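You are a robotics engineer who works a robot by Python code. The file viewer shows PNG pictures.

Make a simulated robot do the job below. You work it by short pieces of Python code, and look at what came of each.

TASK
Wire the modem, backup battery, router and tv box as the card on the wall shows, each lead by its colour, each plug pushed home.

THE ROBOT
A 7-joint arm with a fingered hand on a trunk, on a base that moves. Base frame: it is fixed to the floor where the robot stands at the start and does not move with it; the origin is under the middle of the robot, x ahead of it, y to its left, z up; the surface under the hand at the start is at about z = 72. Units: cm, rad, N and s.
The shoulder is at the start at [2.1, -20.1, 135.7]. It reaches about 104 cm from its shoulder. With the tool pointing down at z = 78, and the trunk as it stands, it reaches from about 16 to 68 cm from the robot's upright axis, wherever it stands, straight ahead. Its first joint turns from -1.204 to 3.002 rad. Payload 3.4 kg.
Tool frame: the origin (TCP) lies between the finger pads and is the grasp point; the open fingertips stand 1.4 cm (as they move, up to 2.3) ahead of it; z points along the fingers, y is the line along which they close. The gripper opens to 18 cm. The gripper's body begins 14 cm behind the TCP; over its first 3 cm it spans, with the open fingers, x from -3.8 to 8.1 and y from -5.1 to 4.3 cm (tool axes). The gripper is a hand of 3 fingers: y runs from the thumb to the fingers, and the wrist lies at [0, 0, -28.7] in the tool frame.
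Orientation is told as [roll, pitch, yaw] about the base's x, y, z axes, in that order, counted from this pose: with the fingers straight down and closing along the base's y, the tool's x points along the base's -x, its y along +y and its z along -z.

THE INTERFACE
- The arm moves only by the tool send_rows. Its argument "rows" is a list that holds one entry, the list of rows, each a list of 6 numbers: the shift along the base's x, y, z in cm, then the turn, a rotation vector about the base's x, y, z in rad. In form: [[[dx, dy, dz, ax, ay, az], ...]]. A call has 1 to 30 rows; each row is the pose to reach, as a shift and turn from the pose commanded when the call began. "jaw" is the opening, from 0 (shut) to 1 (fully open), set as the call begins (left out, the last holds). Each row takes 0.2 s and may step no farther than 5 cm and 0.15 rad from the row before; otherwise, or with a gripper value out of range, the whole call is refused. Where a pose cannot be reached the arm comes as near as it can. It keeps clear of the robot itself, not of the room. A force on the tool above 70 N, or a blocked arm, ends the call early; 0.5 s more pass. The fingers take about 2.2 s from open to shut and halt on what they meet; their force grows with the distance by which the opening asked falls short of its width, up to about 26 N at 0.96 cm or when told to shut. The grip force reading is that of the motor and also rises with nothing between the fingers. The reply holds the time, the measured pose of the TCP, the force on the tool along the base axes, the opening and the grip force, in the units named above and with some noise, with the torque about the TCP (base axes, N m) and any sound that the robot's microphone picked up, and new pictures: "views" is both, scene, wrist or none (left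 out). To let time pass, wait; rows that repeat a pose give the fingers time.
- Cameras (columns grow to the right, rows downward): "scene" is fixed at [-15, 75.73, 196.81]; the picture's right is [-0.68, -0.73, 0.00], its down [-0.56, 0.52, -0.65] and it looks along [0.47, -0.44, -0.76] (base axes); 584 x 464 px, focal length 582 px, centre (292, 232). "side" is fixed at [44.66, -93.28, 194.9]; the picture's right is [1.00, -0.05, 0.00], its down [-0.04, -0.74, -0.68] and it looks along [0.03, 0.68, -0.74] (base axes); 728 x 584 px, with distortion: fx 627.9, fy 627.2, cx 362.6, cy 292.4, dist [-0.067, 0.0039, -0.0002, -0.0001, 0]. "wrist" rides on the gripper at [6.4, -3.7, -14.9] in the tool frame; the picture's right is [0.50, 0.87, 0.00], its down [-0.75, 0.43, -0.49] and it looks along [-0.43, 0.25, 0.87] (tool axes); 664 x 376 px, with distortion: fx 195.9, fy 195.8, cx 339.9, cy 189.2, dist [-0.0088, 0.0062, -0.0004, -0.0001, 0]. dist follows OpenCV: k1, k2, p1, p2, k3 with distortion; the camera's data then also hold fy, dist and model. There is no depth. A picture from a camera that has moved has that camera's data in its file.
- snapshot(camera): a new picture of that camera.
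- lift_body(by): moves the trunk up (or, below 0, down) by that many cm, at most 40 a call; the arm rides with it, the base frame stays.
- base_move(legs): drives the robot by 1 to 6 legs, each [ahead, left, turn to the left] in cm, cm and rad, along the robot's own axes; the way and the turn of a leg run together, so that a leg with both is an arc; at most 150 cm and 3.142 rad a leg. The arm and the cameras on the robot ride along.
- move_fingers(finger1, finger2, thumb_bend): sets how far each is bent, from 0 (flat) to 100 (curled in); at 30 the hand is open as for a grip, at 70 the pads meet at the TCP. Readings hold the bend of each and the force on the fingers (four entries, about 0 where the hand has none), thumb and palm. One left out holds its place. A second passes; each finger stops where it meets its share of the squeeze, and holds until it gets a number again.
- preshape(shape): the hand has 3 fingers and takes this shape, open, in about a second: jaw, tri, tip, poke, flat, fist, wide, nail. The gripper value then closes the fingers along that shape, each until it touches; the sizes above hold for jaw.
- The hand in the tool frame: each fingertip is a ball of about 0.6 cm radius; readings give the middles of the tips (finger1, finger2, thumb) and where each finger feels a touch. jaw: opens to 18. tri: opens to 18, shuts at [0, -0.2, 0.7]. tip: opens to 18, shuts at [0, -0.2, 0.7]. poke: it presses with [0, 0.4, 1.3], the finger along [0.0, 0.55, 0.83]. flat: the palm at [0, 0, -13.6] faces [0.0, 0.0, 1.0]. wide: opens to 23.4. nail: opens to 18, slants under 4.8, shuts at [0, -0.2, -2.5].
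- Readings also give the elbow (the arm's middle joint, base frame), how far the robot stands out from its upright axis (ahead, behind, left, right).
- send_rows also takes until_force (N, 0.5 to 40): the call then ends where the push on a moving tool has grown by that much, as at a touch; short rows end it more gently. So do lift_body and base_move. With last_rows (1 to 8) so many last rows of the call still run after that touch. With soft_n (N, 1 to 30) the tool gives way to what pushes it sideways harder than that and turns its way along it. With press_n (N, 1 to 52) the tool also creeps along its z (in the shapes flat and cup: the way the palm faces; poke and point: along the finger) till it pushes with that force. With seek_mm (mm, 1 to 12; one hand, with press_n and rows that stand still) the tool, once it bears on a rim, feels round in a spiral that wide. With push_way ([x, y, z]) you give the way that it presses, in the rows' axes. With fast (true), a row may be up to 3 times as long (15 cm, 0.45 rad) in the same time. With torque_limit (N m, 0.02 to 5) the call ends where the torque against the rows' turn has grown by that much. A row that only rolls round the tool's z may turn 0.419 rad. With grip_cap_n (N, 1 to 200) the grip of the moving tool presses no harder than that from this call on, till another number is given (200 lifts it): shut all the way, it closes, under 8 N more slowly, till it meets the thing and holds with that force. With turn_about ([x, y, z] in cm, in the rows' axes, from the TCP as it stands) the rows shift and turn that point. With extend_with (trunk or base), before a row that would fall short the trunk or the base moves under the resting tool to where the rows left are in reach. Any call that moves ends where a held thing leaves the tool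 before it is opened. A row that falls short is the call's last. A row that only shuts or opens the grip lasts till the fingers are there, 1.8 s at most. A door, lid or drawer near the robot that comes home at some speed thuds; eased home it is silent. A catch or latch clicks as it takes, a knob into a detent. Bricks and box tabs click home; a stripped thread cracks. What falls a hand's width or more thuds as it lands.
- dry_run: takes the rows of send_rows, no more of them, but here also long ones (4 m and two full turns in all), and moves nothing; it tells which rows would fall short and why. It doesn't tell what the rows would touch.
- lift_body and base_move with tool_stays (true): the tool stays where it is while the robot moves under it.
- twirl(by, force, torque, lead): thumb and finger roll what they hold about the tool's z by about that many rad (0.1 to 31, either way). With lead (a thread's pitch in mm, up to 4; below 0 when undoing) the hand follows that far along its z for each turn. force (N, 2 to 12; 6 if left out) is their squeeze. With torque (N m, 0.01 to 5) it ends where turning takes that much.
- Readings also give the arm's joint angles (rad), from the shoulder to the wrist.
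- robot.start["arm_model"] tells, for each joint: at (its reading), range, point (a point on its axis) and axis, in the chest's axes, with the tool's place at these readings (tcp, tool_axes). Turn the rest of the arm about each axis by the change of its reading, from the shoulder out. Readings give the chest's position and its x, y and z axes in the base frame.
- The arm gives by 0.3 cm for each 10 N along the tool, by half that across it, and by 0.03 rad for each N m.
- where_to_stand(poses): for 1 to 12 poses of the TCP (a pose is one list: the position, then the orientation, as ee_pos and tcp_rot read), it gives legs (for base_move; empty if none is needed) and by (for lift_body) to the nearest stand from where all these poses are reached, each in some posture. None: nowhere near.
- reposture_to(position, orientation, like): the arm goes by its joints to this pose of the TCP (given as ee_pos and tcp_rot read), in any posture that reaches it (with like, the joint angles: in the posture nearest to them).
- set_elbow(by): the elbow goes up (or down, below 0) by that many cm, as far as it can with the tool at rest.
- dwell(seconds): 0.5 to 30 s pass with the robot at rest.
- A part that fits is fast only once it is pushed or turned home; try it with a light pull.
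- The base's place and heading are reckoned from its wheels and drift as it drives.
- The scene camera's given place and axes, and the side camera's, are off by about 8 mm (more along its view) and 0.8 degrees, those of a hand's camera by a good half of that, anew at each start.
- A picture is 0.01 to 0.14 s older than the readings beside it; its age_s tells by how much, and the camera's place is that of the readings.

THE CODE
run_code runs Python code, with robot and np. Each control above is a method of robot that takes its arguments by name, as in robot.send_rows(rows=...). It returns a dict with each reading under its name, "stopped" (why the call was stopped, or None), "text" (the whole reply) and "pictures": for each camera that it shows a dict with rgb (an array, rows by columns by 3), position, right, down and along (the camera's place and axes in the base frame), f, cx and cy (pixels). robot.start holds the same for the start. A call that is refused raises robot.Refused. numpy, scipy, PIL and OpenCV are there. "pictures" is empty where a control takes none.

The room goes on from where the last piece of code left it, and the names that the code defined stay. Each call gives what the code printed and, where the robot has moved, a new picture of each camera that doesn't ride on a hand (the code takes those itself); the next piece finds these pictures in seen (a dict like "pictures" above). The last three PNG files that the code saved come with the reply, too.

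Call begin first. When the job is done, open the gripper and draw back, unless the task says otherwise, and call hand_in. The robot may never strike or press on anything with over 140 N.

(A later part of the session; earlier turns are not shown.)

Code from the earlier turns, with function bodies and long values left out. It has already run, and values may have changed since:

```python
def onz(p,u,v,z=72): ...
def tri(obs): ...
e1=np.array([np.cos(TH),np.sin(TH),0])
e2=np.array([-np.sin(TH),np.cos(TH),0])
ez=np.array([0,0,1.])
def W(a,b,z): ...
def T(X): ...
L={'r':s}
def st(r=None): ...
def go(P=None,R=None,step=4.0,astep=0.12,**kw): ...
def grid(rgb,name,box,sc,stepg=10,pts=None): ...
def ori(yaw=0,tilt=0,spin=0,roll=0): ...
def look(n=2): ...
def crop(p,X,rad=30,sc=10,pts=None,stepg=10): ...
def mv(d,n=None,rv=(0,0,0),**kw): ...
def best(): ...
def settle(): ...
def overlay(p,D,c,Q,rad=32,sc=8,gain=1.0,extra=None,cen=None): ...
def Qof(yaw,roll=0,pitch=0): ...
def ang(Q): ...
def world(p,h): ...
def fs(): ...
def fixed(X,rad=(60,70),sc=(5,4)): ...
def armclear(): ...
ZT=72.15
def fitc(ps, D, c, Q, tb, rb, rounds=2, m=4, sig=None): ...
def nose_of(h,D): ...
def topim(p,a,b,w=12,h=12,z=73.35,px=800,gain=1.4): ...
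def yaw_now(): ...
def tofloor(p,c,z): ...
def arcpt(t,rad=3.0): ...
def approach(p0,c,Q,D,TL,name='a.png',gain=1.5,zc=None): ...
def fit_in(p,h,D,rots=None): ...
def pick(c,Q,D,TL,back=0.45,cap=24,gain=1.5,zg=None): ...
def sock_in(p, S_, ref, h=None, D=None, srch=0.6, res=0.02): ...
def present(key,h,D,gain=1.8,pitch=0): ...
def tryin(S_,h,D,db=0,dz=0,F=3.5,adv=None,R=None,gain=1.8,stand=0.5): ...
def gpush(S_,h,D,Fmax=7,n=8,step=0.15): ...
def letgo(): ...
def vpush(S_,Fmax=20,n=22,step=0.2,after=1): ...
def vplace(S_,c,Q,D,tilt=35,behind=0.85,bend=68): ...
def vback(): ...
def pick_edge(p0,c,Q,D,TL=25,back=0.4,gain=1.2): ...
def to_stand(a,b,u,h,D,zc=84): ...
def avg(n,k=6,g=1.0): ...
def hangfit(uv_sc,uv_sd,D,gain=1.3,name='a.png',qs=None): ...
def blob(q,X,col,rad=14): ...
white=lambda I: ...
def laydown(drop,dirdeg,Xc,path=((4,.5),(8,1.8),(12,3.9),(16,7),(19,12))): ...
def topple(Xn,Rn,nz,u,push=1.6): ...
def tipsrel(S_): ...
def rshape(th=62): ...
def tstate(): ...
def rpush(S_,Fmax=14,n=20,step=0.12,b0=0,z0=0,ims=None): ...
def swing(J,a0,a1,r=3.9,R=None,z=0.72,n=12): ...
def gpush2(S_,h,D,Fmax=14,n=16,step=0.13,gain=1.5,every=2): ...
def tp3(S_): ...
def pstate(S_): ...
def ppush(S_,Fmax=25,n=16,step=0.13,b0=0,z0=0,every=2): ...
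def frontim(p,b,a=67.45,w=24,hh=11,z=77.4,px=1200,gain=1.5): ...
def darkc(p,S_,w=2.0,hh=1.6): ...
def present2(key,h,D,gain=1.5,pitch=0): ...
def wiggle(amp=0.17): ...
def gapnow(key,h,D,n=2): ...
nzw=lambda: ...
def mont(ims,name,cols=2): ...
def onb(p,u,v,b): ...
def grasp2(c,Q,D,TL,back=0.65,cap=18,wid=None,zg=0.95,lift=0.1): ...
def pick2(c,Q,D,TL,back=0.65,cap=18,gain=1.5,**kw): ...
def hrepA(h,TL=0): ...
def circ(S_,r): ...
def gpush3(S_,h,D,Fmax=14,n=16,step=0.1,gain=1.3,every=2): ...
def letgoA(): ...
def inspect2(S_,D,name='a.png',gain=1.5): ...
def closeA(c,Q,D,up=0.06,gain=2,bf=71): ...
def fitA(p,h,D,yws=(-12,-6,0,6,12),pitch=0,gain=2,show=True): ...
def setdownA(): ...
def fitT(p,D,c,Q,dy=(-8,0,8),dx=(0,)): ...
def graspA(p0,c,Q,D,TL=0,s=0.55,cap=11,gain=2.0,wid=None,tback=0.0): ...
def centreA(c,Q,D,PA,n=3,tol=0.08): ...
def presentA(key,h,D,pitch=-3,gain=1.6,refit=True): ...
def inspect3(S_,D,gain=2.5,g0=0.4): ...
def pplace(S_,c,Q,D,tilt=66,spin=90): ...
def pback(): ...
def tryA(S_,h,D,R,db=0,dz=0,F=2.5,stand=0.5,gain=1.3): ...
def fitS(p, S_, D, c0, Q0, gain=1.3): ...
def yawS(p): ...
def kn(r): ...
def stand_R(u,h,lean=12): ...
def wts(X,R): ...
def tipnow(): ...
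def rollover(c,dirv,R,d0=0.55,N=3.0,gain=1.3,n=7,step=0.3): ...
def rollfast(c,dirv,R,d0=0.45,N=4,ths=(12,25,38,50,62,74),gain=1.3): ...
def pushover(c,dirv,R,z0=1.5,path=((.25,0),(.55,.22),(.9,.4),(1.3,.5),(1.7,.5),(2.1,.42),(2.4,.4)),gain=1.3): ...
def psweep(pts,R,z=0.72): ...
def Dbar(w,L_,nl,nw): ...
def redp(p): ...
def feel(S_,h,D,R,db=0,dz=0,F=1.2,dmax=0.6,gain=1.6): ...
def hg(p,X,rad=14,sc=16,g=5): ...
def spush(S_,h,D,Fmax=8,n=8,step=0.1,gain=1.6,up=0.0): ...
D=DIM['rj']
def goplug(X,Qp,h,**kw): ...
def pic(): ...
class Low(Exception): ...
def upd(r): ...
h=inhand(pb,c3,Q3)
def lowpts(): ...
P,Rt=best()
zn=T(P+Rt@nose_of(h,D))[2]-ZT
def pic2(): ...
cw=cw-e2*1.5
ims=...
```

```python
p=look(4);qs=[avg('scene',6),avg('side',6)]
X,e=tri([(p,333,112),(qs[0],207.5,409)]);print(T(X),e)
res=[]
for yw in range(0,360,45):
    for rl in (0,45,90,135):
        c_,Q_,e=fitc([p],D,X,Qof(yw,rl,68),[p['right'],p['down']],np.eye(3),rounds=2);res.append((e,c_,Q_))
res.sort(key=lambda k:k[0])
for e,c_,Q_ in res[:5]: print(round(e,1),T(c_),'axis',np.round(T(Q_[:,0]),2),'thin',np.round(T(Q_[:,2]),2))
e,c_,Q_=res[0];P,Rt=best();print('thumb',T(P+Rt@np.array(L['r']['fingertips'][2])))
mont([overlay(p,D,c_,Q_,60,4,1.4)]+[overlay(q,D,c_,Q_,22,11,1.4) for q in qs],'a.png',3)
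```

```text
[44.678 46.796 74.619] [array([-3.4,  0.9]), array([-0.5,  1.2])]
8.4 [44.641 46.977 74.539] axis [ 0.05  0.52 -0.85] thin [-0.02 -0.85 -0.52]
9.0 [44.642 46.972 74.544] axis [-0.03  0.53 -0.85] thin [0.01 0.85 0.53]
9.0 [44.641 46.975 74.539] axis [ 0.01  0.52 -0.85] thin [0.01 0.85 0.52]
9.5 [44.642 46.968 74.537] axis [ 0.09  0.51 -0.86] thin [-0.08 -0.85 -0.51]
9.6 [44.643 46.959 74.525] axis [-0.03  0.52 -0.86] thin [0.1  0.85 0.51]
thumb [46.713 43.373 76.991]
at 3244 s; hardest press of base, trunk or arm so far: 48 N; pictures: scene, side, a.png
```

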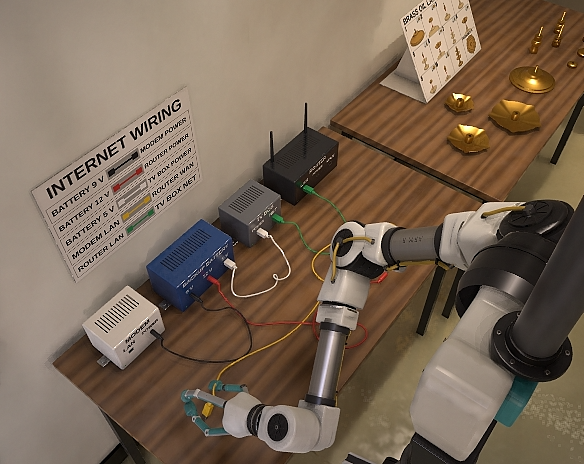

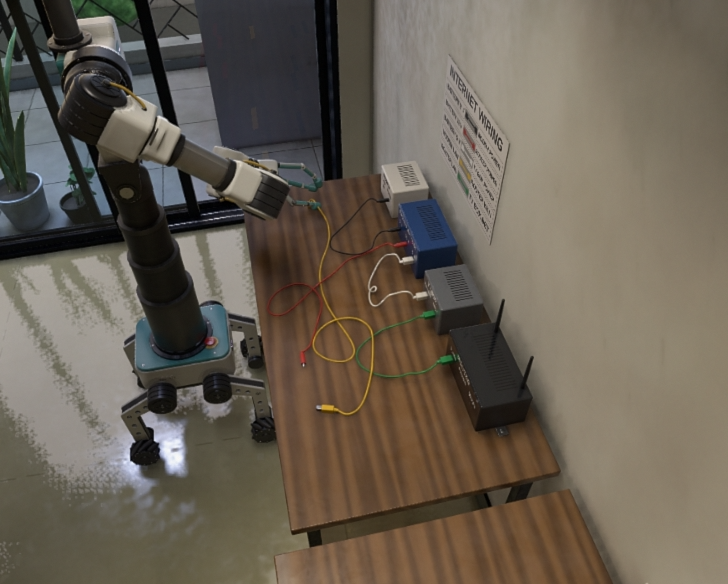

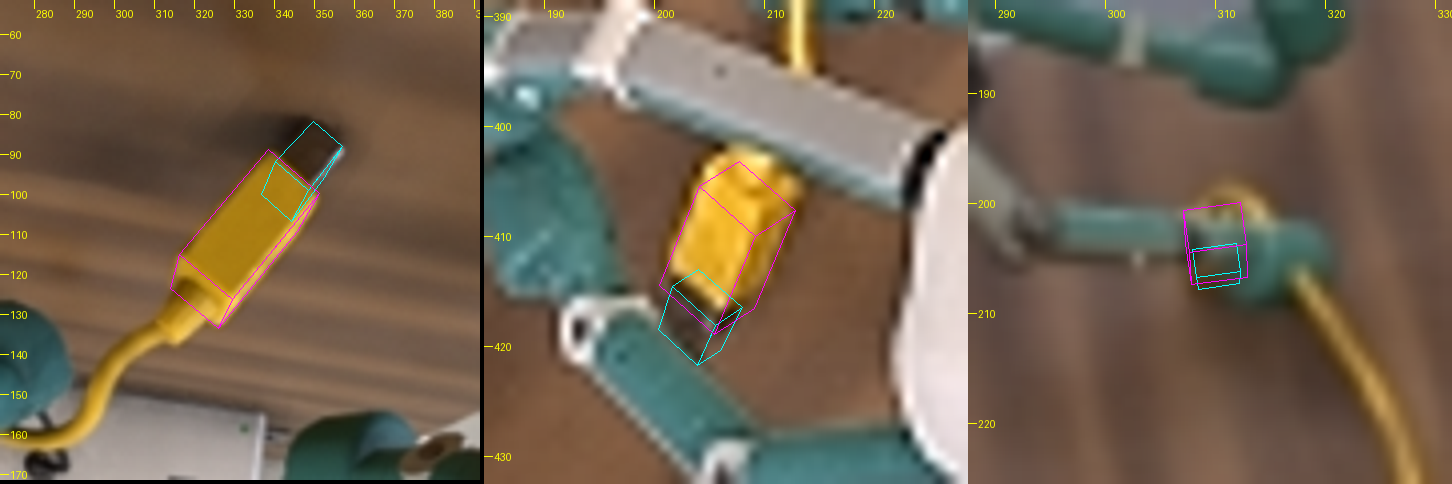

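```python
ims=[]
for k in range(4):
    mv(-ez*0.9-e1*0.15-e2*0.5,3);settle();ims+=pic2()[:1]
lowpts();p=look(4);qs=[avg('scene',6),avg('side',6)]
def fitlying(p,uv,D,yws=range(50,131,20),rls=(0,45,90,135)):
    res=[]
    for rl in rls:
        X=onz(p,*uv,ZT+(0.6 if rl==0 else 0.8))
        for yw in yws:
            c_,Q_,e=fitc([p],D,X,Qof(yw,rl,0),[e1,e2],np.eye(3),rounds=2);res.append((e,c_,Q_))
    res.sort(key=lambda k:k[0])
    for e,c_,Q_ in res[:5]: print(round(e,1),T(c_),ang(Q_))
    return res[0][1:]
mont(ims+[grid(np.clip(p['rgb']*1.4,0,255),None,(260,80,400,200),5,10)]+[crop(q,cw,22,9) for q in qs],'a.png',4)
```

```text
{'cam': 5.4, 'camcorner': 3.6, 'knuckle': 5.7, 'k1': 4.6, 'k2': 11.9, 'f1': 2.8, 'thumb': 1.2, 'nose': 0.1, 'body': 12.3}
at 3256 s; hardest press of base, trunk or arm so far: 48 N; pictures: scene, side, a.png
```

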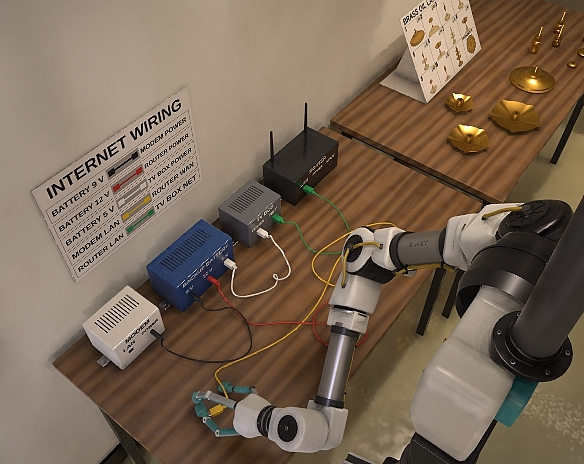

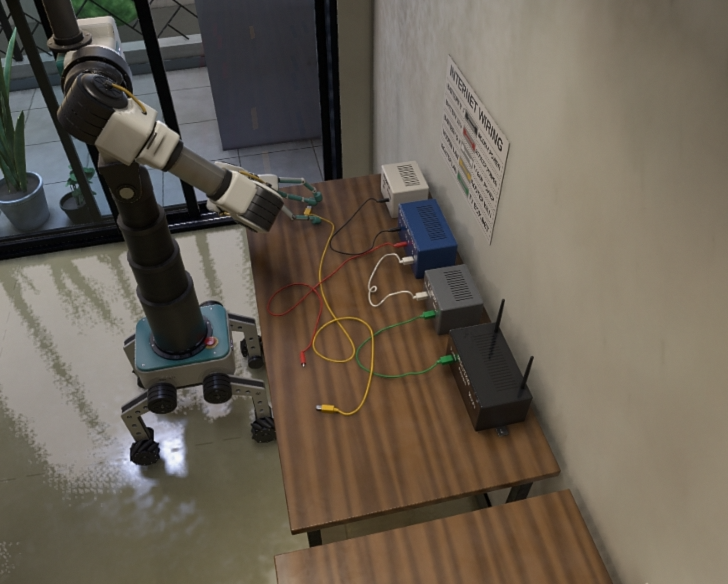

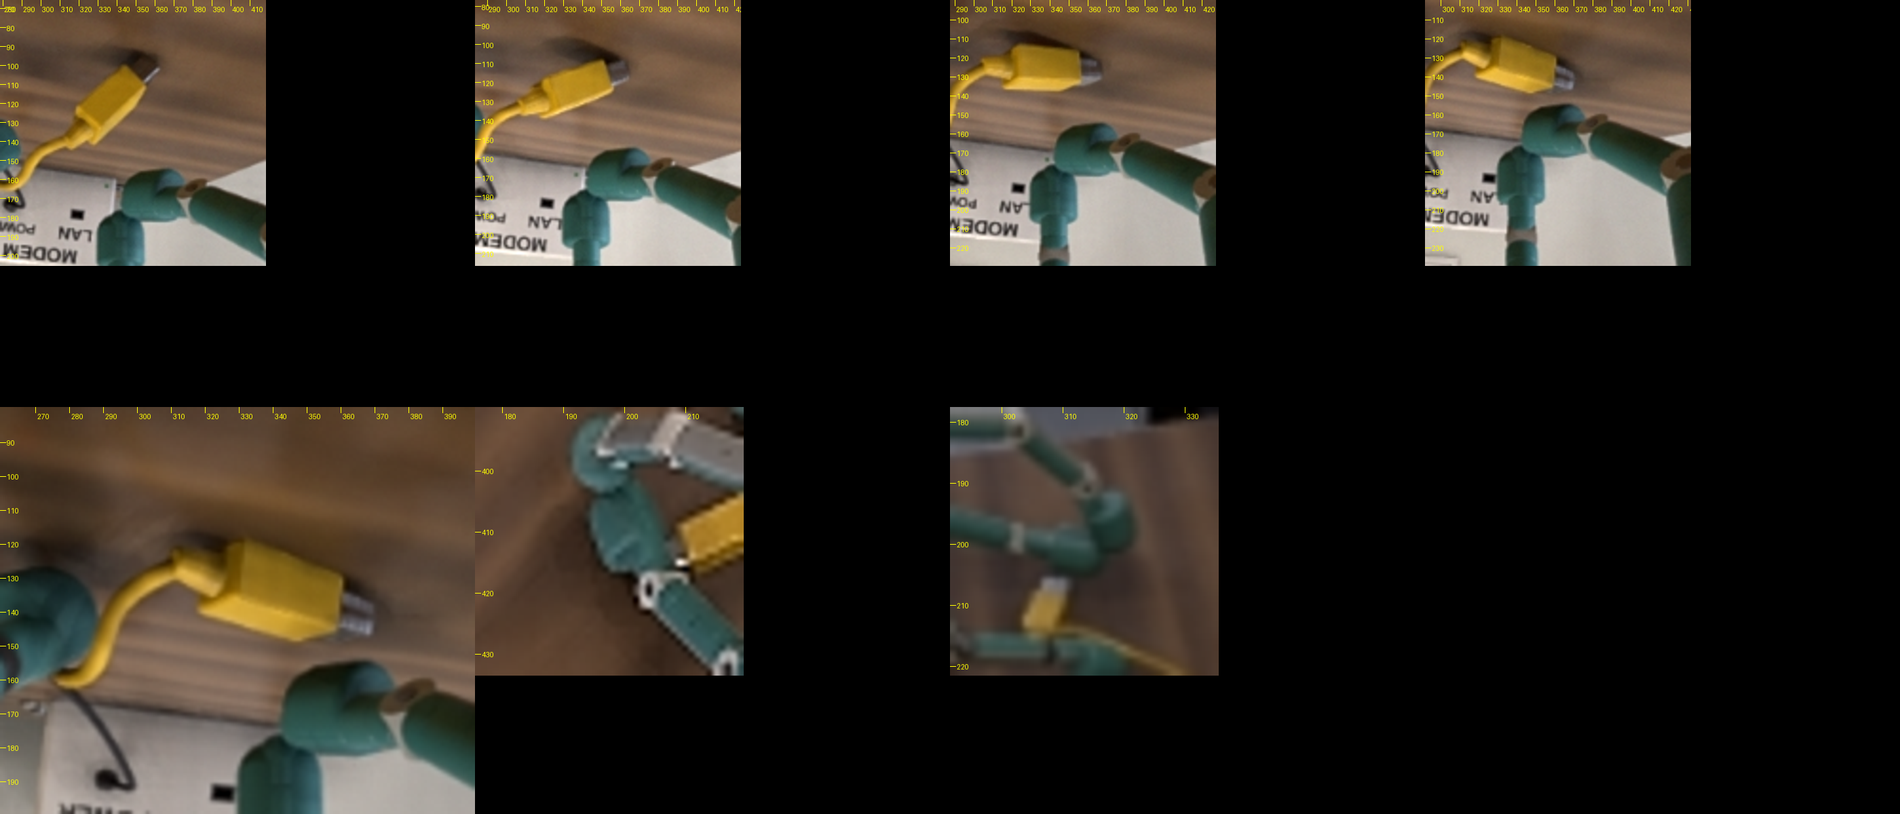

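```python
c_,Q_=fitlying(p,(339,133),D,yws=(60,80,100));mont([overlay(p,D,c_,Q_,40,8,1.4)]+[overlay(q,D,c_,Q_,16,16,1.4) for q in qs],'a.png',3)
```

```text
10.7 [43.378 45.487 72.75 ] [67.135  0.37  -2.566]
10.8 [43.384 45.485 72.75 ] [66.321  0.458 -2.275]
10.8 [43.387 45.485 72.75 ] [66.237  0.5   -2.414]
14.3 [42.33  45.395 72.95 ] [106.972   1.588 147.487]
14.3 [43.215 45.647 72.95 ] [102.723  -9.715  47.412]
at 3256 s; hardest press of base, trunk or arm so far: 48 N; pictures: a.png
```

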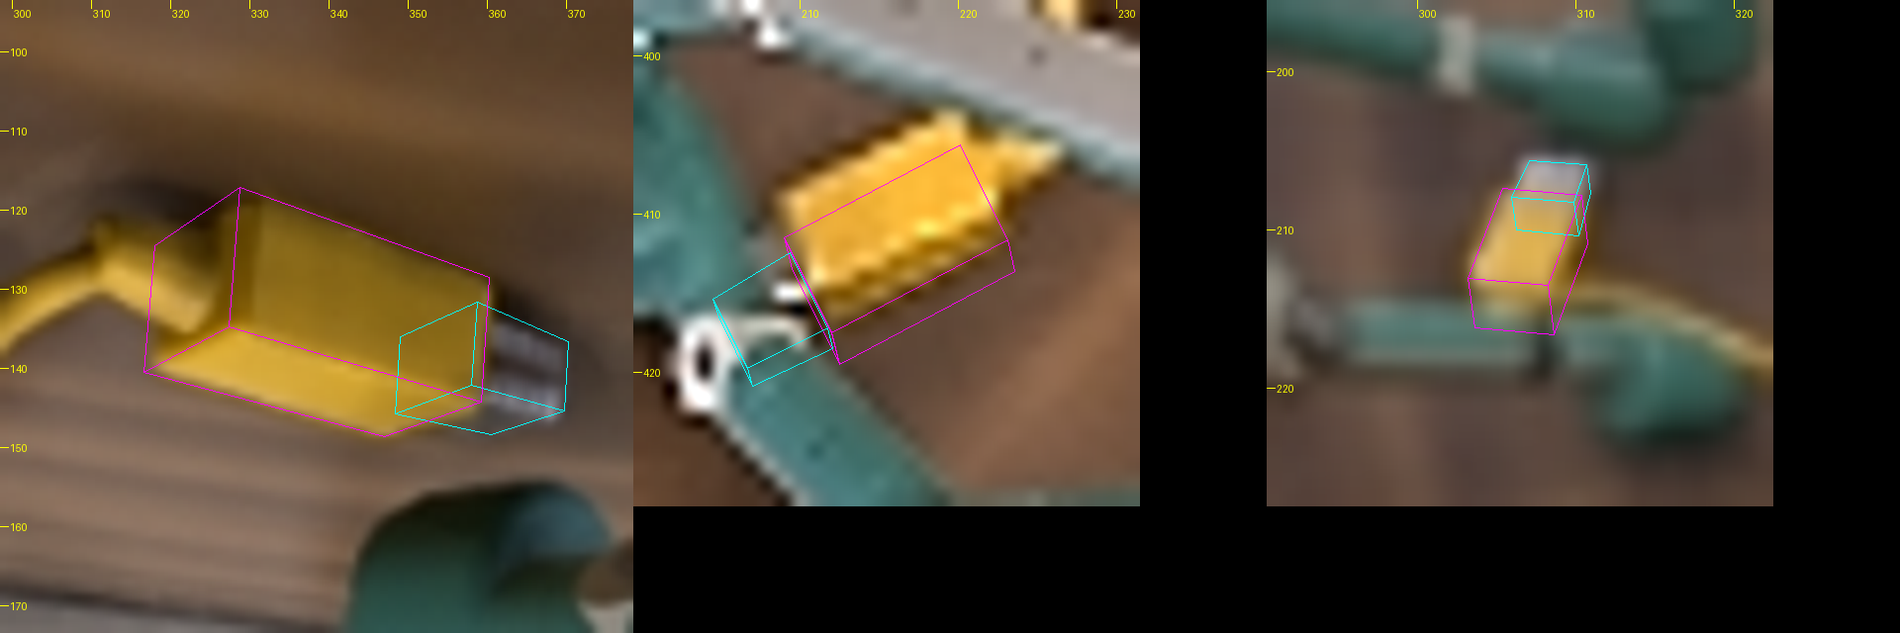

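```python
cw=c_;mv(-e2*0.8-e1*0.5,3);mv(-e2*0.4-e1*1.5,5);settle();ims=pic2();mv(-e1*1.8+ez*0.2,5);settle();ims+=pic2();mv(-e1*1.0+ez*1.0,3);settle();ims+=pic2();armclear();mont(ims,'a.png',4)
```

```text
arm clear: table 17.3 wall 46.8 elbow [ 27.173  10.73  104.664]
at 3265 s; hardest press of base, trunk or arm so far: 48 N; pictures: scene, side, a.png
```

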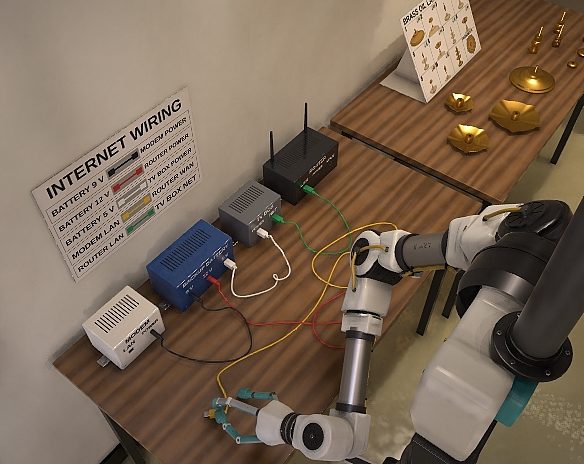

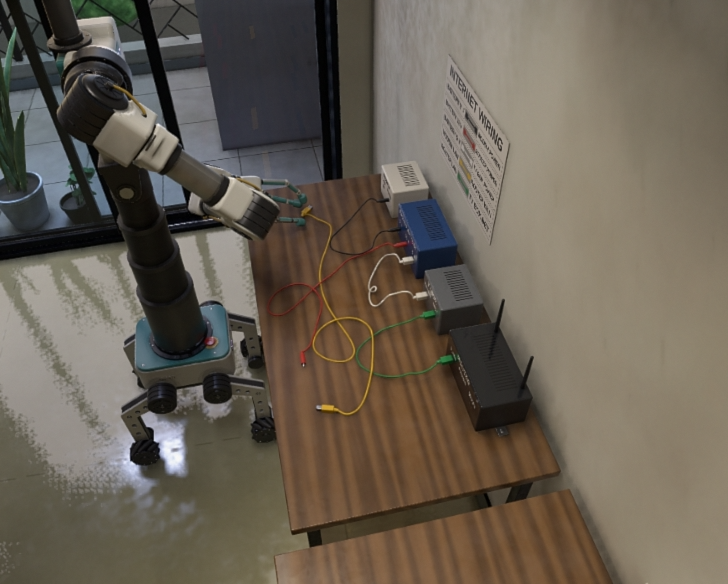

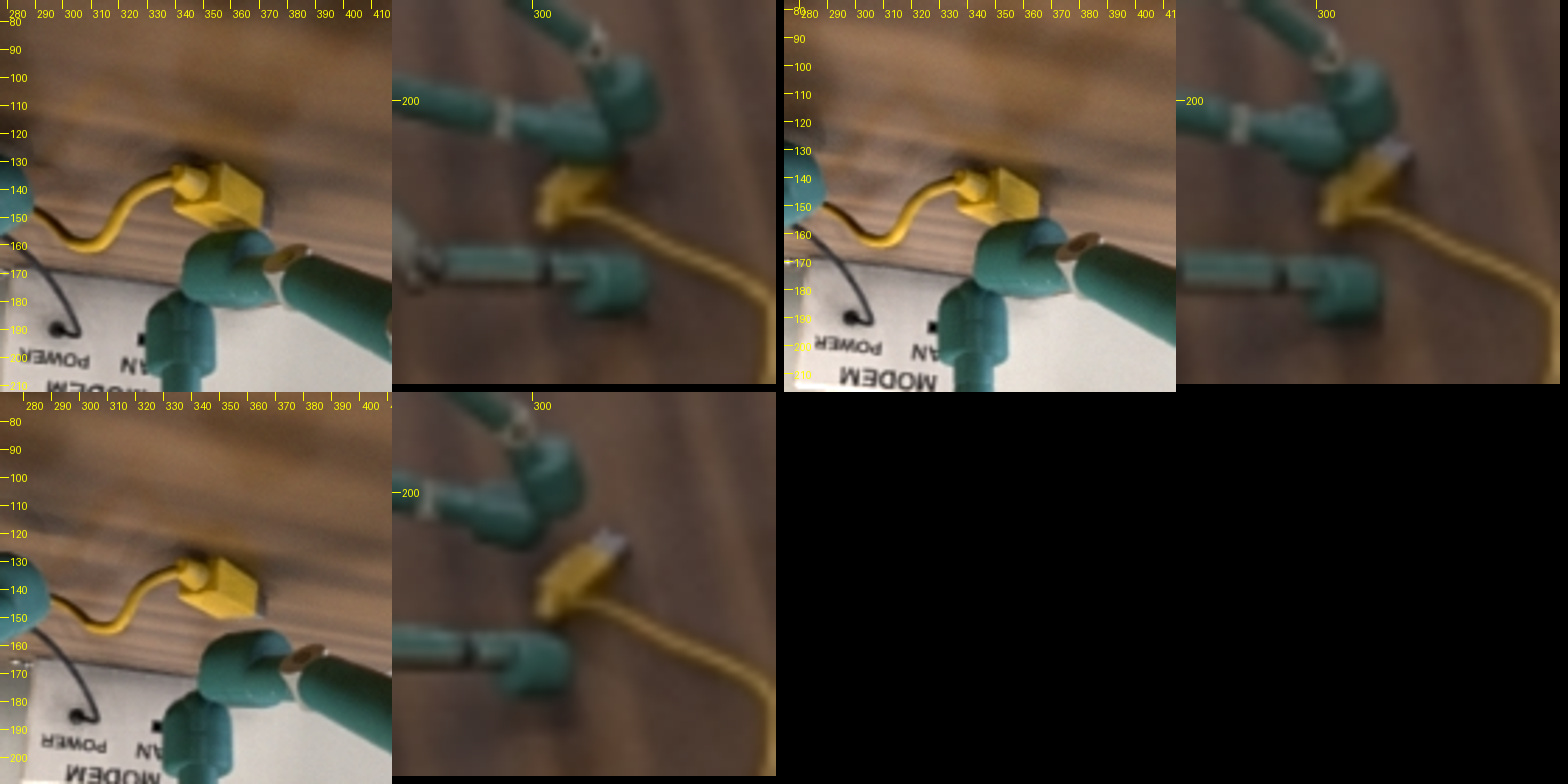

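```python
mv(ez*6-e1*1,4);go(W(42,45,84),ori(-100,0,0,-15),step=2,astep=.1);armclear();go(W(43,45,82),ori(-40,0,0),step=2);upd(robot.move_fingers(finger1=54,finger2=54,thumb_bend=54));go(W(43.5,45.5,78),ori(-30,0,0));p0=look(3);go(W(43.5,45.5,78),ori(45,5,0));p1=look(3);st();armclear()
ims=[topim(p0,44,43,14,14,72.8,600,1.4),topim(p1,44,43,14,14,72.8,600,1.4)]
for rl in (0,90):
    c,Q,e=fitc([p0,p1],D,W(43.6,45.3,ZT+(D['w'] if rl else D['t'])/2),Qof(45,rl),[e1,e2],[ez]);print(rl,T(c),ang(Q),e);ims.append(overlay(p1,D,c,Q,30,7,1.3))
mont(ims,'a.png',2)
```

```text
arm clear: table 25.3 wall 28.5 elbow [ 29.271  14.013 106.277]
t 3280.0 T [43.463 45.526 77.96 ] rpy [-0.004, -0.09, 0.96] F [0.758 0.275 0.3  ] w 5.89 gf 0.0 stop None q [1.141, 0.222, -1.813, 1.78, 0.998, -1.302, -0.681]
arm clear: table 28.9 wall 36.4 elbow [ 35.075   9.318 115.504]
0 [44.159 44.893 72.75 ] [33.44  0.    0.  ] 15.137610232426765
90 [44.111 44.892 72.925] [33.983  0.    90.   ] 14.856088530328694
at 3280 s; hardest press of base, trunk or arm so far: 48 N; pictures: scene, side, a.png
```

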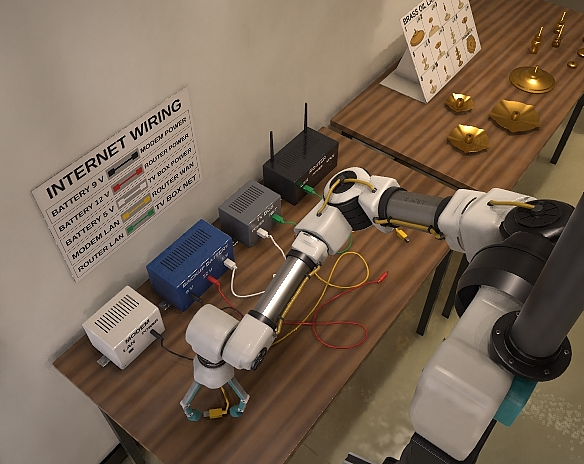

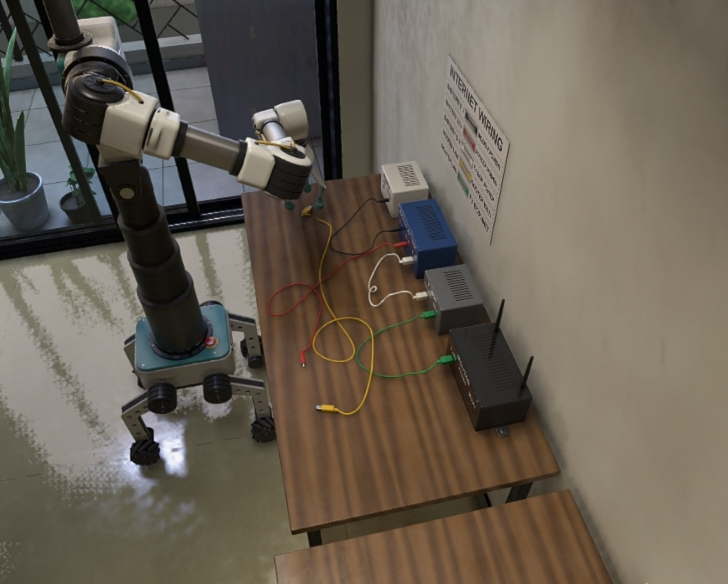

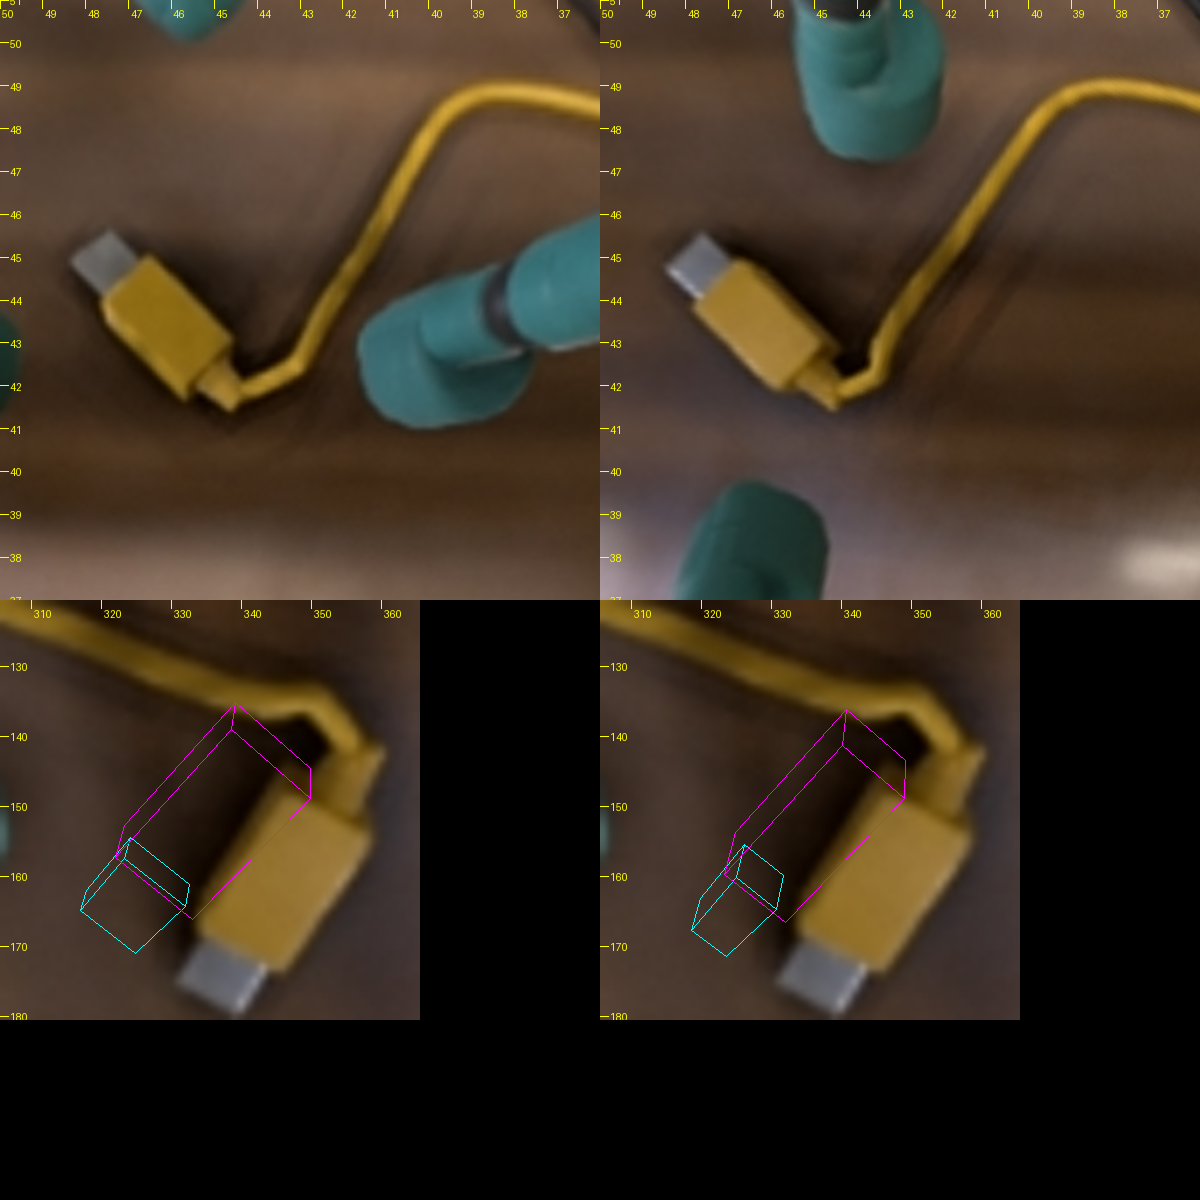

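```python
c,Q,e=fitc([p0,p1],D,W(43.35,46.1,ZT+D['t']/2),Qof(46),[e1,e2],[ez]);print(T(c),ang(Q),e)
c,Q,pa,ims=graspA(p0,c,Q,D,cap=13,s=0.55,tback=0.3,gain=1.3);fs()
mv(ez*0.25,1);PA=np.array([0,1.465,.72]);c,Q,p=centreA(c,Q,D,PA,n=1);fs();print(T(p['Pt']+p['Rt']@PA)[2]-ZT)
mont(ims+[overlay(p,D,c,Q,34,6,1.3)],'a.png',3)
```

```text
[43.301 46.078 72.75 ] [45.102  0.     0.   ] 8.51265294515416
turned -90 q7 0.728
ff [0.1, 0.0, 0.0] gf 0.2 tips [[1.87, 1.17, 0.78], [-1.9, 1.18, 0.73], [0.05, -2.4, 0.68]] touch None F [-0.216 -0.074  0.08 ]
in tool [-0.    1.53  1.07] dyaw 1.1 8.8
touch at 0.55 [0.2, 1.8, 0.1, 0.1, 0.3, 0.0] [[2.04, 1.15, 0.77], [-1.93, 1.07, 0.7], [0.05, -2.4, 0.68]]
in tool [-0.074  1.565  0.669] wanted [0.   1.49 0.72] [46.044  0.     0.   ]
ff [1.9, 0.7, 0.0] gf 1.5 tips [[1.89, 1.13, 0.71], [-1.93, 1.07, 0.7], [0.05, -2.4, 0.68]] touch [[1.94, 1.1, 1.45], [-1.9, 1.06, 1.52], [0.02, -2.6, 1.48]] F [-0.246  0.458  1.67 ]
** EXTRA {'stopped in row 1': 'the held thing left the tool; the commanded pose is now the measured one'}
in tool [-0.09  1.53  0.74] 8.6 table f 0.1
in tool [0.01 1.43 0.8 ] 7.9 table f 0.1
ff [0.0, 0.0, 0.1] gf 0.1 tips [[1.89, 1.13, 0.71], [-1.93, 1.07, 0.7], [-0.1, -2.44, 0.81]] touch None F [-0.67  -0.118  0.09 ]
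0.6815061109737428
at 3303 s; hardest press of base, trunk or arm so far: 48 N; pictures: scene, side, a.png
```

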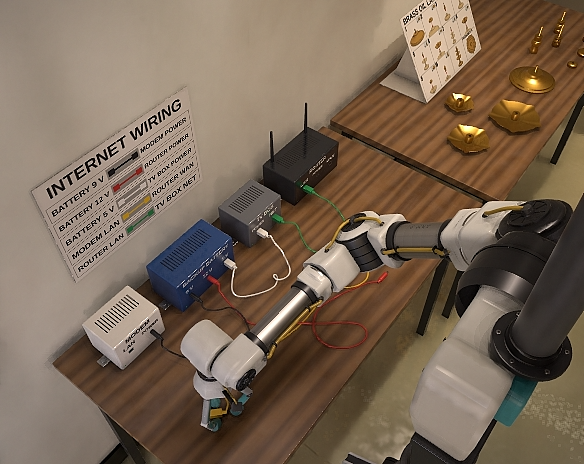

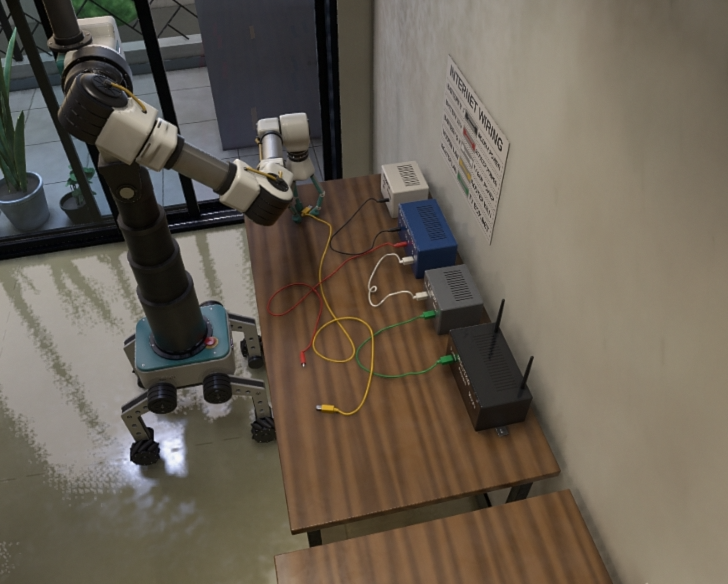

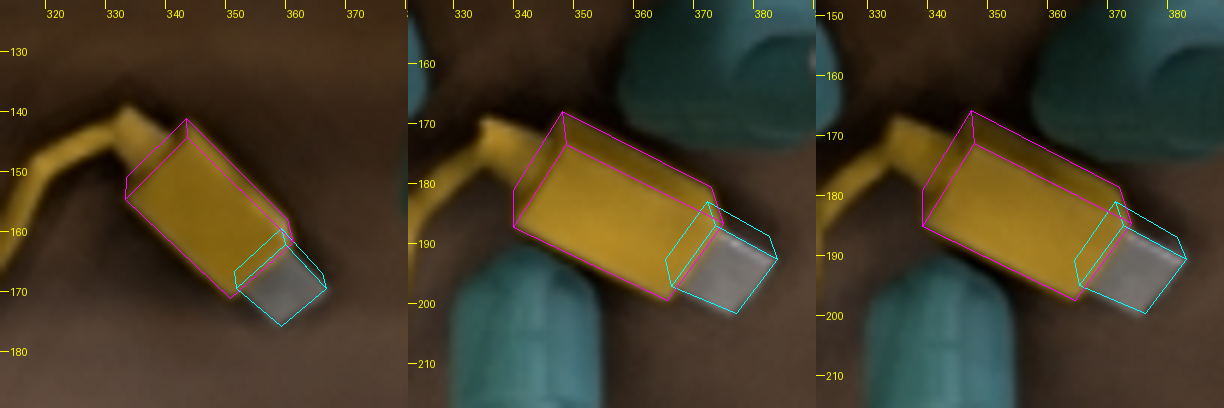

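```python
mv(ez*0.08,1);settle();h0,h,im2=closeA(c,Q,D,gain=1.3,bf=70)
p=look(3);h,im3=fitA(p,h,D,(-6,0,6),gain=1.3);mont(im2+im3,'a.png',4)
```

```text
ff [8.2, 6.4, 0.0] gf 7.8 tips [[1.48, 0.67, 1.05], [-0.9, 0.57, 0.93], [-0.1, -2.44, 0.81]] touch [[1.2, 0.61, 1.04], [-0.5, 0.57, 0.93], None] F [ 1.169 -0.222  2.07 ]
[65.0, 68.0, 62.0]
in hand c [0.311 1.174 0.835] yaw,pitch,roll [ 0.677  0.126 -0.034]
ff [5.8, 5.9, 0.0] gf 5.9 tips [[1.59, 0.55, 0.95], [-0.8, 0.6, 0.83], [-0.1, -2.44, 0.81]] touch [[1.17, 0.6, 1.02], [-0.4, 0.58, 0.98], None] F [-0.479 -0.425  0.14 ]
in hand c [0.432 1.191 0.876] yaw,pitch,roll [ 2.879  0.126 -0.032]
14.15 [-0.09  1.1   0.88] -13.0 | 11.61 [0.44 1.19 0.88] 3.2 | 12.54 [0.22 1.28 0.88] 13.1 | 
in hand c [0.436 1.194 0.876] yaw,pitch,roll [3.151 0.    0.   ]
at 3310 s; hardest press of base, trunk or arm so far: 48 N; pictures: scene, side, a.png
```

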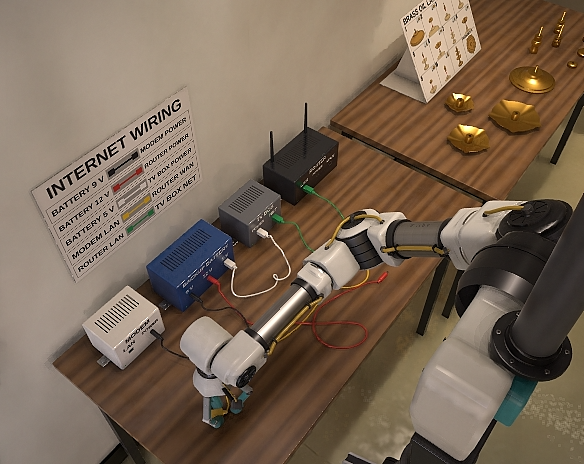

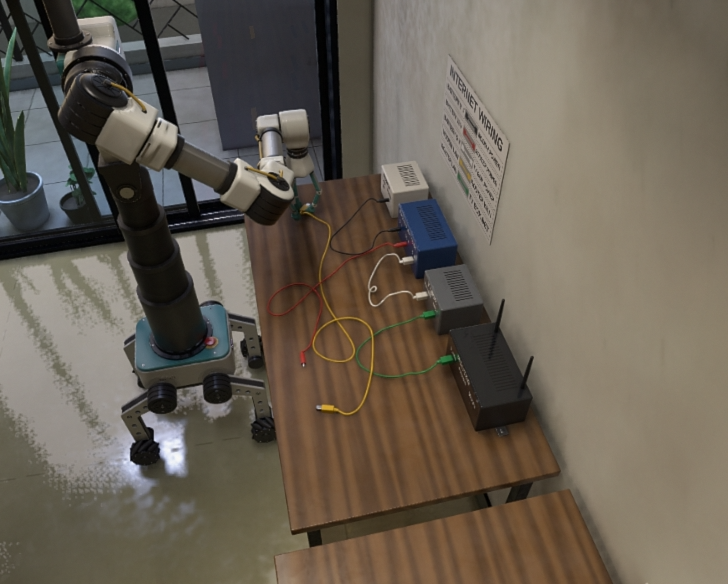

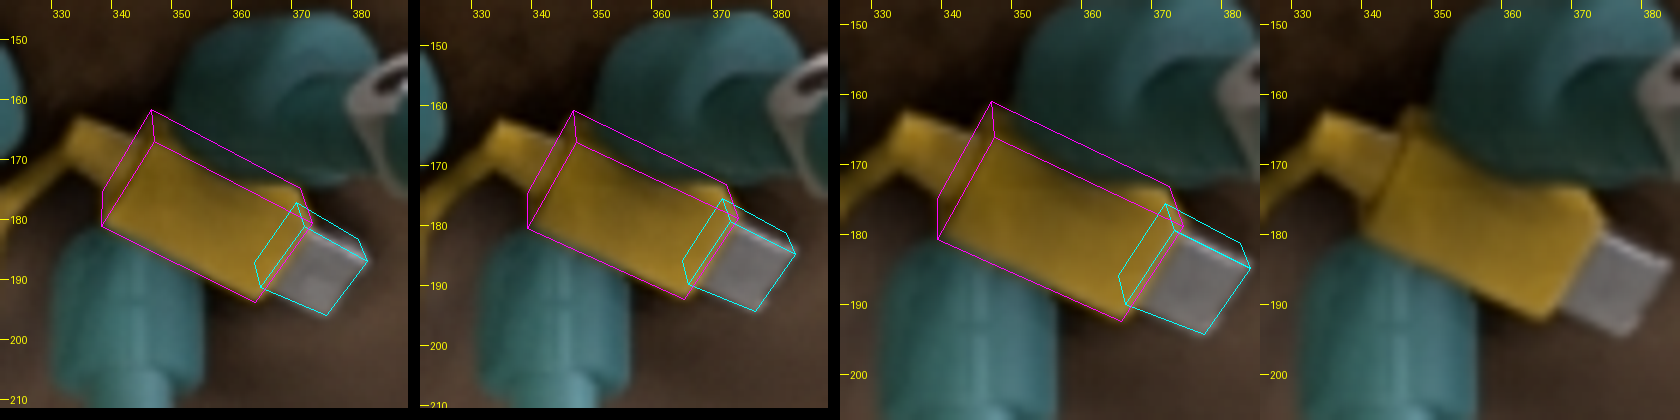

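```python
r=mv(-ez*1.0,8,until_force=1.2);settle();fs();upd(robot.move_fingers(finger1=63,finger2=63));settle();fs()
c,Q=world(look(1),h);c[2]=ZT+.6;Q=Qof(ang(Q)[0]);P,Rt=best();mv(ez*(0.86-(T(P+Rt@PA)[2]-ZT)),1)
PA=np.array([0,1.6,.72]);c,Q,p=centreA(c,Q,D,PA,n=2);fs();print(T(p['Pt']+p['Rt']@PA)[2]-ZT,ang(Q),yaw_now()+90)
h0,h,im2=closeA(c,Q,D,gain=1.3,bf=70);mont([overlay(p,D,c,Q,34,6,1.3)]+im2,'a.png',4)
```

```text
ff [5.9, 5.8, 0.1] gf 5.8 tips [[1.59, 0.55, 0.95], [-0.8, 0.6, 0.83], [-0.1, -2.44, 0.81]] touch [[1.2, 0.54, 1.04], [-0.42, 0.62, 0.92], None] F [-0.056 -0.325  0.4  ]
ff [0.1, 0.0, 0.0] gf 0.1 tips [[1.89, 1.13, 0.71], [-1.88, 1.12, 0.72], [-0.1, -2.44, 0.81]] touch None F [-0.231  0.131  0.06 ]
in tool [0.36 1.3  0.95] 9.5 table f 0.1
in tool [-0.    1.72  1.04] 9.0 table f 0.0
ff [0.0, 0.0, 0.1] gf 0.0 tips [[1.89, 1.13, 0.71], [-1.88, 1.12, 0.72], [-0.1, -2.44, 0.81]] touch None F [ 0.06  -0.416 -0.33 ]
0.9219541939820317 [47.744  0.     0.   ] 44.96315289524342
ff [5.6, 5.8, 0.0] gf 5.6 tips [[1.59, 0.52, 0.92], [-0.85, 0.72, 0.78], [-0.1, -2.44, 0.81]] touch [[1.23, 0.62, 0.93], [-0.35, 0.65, 0.9], None] F [ 0.287 -0.455  0.77 ]
[65.0, 68.0, 62.0]
in hand c [0.375 1.538 1.072] yaw,pitch,roll [5.507 0.088 0.06 ]
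ff [5.6, 5.6, 0.1] gf 5.6 tips [[1.59, 0.52, 0.92], [-0.74, 0.7, 0.77], [-0.1, -2.44, 0.81]] touch [[1.14, 0.59, 0.93], [-0.4, 0.76, 0.92], None] F [-0.178 -0.03  -0.39 ]
in hand c [0.453 1.513 1.109] yaw,pitch,roll [10.672  0.078  0.068]
at 3324 s; hardest press of base, trunk or arm so far: 48 N; pictures: scene, side, a.png
```

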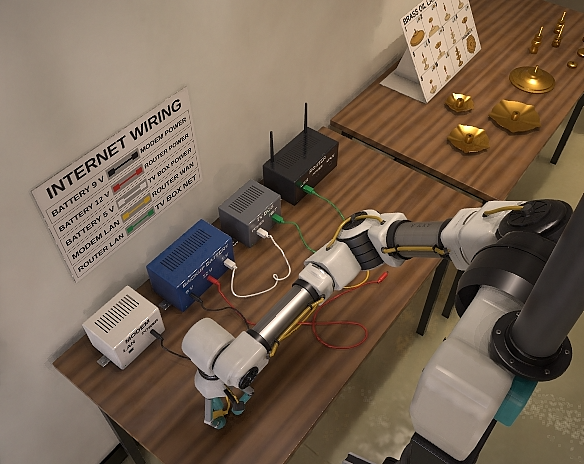

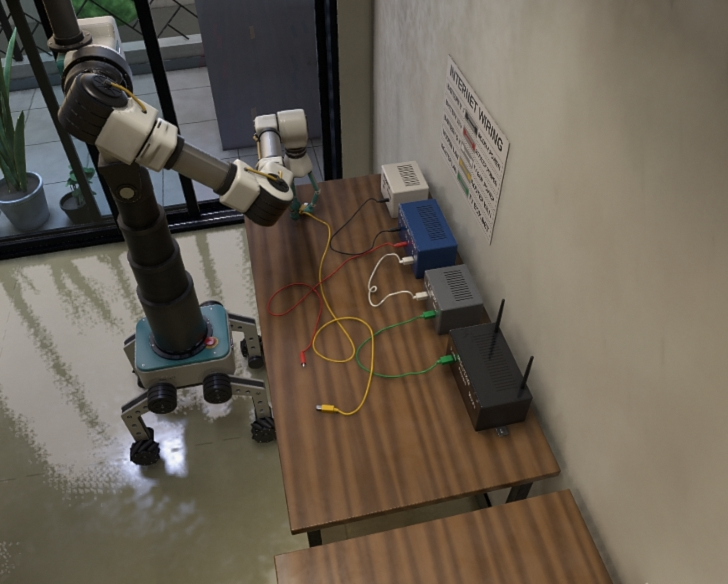

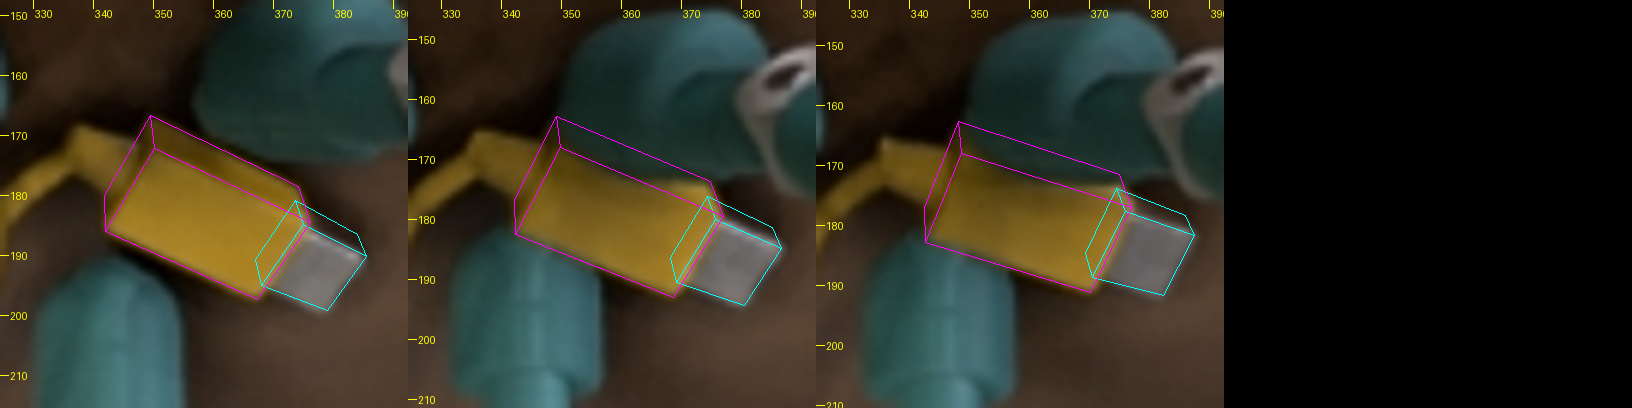

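```python
r=mv(-ez*1.0,8,until_force=1.2);settle();upd(robot.move_fingers(finger1=62.5,finger2=62.5));settle();fs()
p=look(2);c,Q=world(p,h);c[2]=ZT+.6;c,Q,e=fitT(p,D,c,Qof(ang(Q)[0]),(-5,0),(-.2,0));dyw=ang(Q)[0]-(yaw_now()+90);print('dyaw',dyw)
P,Rt=best();mv(ez*(0.8-(T(P+Rt@PA)[2]-ZT)),2,rv=ez*np.radians(dyw),turn_about=list(map(float,Rt@PA)))
PA=np.array([0,1.5,.72]);c,Q,p=centreA(c,Q,D,PA,n=2);fs();print(T(p['Pt']+p['Rt']@PA)[2]-ZT,ang(Q),yaw_now()+90)
ims=[overlay(p,D,c,Q,34,6,1.3)]
for b_ in (65,66.3):
    upd(robot.move_fingers(finger1=b_,finger2=b_));settle();fs();print(L['r']['bend'])
p=look(2);mont(ims+[overlay(p,D,c,Q,34,6,1.3)],'a.png',4)
```

```text
ff [0.0, 0.0, 0.0] gf 0.1 tips [[2.21, 1.13, 0.64], [-2.17, 1.29, 0.71], [-0.1, -2.44, 0.81]] touch None F [-0.155 -0.075 -0.23 ]
dyaw 8.622865298716789
in tool [0.44 1.85 1.03] 10.3 table f 0.0
in tool [-0.07  1.46  1.03] 8.5 table f 0.0
ff [0.0, 0.0, 0.0] gf 0.0 tips [[2.21, 1.13, 0.64], [-2.17, 1.29, 0.71], [-0.1, -2.44, 0.81]] touch None F [-0.565  0.016  0.15 ]
0.9128228823632156 [53.504  0.     0.   ] 53.67216867696371
ff [0.1, 0.0, 0.1] gf 0.0 tips [[1.56, 0.92, 0.69], [-1.5, 0.9, 0.74], [-0.1, -2.44, 0.81]] touch None F [-0.27  -0.035  0.16 ]
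[65.0, 65.0, 62.0]
ff [0.2, 0.3, 0.1] gf 0.7 tips [[1.47, 0.84, 0.68], [-1.36, 0.84, 0.75], [-0.1, -2.44, 0.81]] touch None F [-0.007 -0.1    0.63 ]
[66.0, 66.0, 62.0]
at 3336 s; hardest press of base, trunk or arm so far: 48 N; pictures: scene, side, a.png
```

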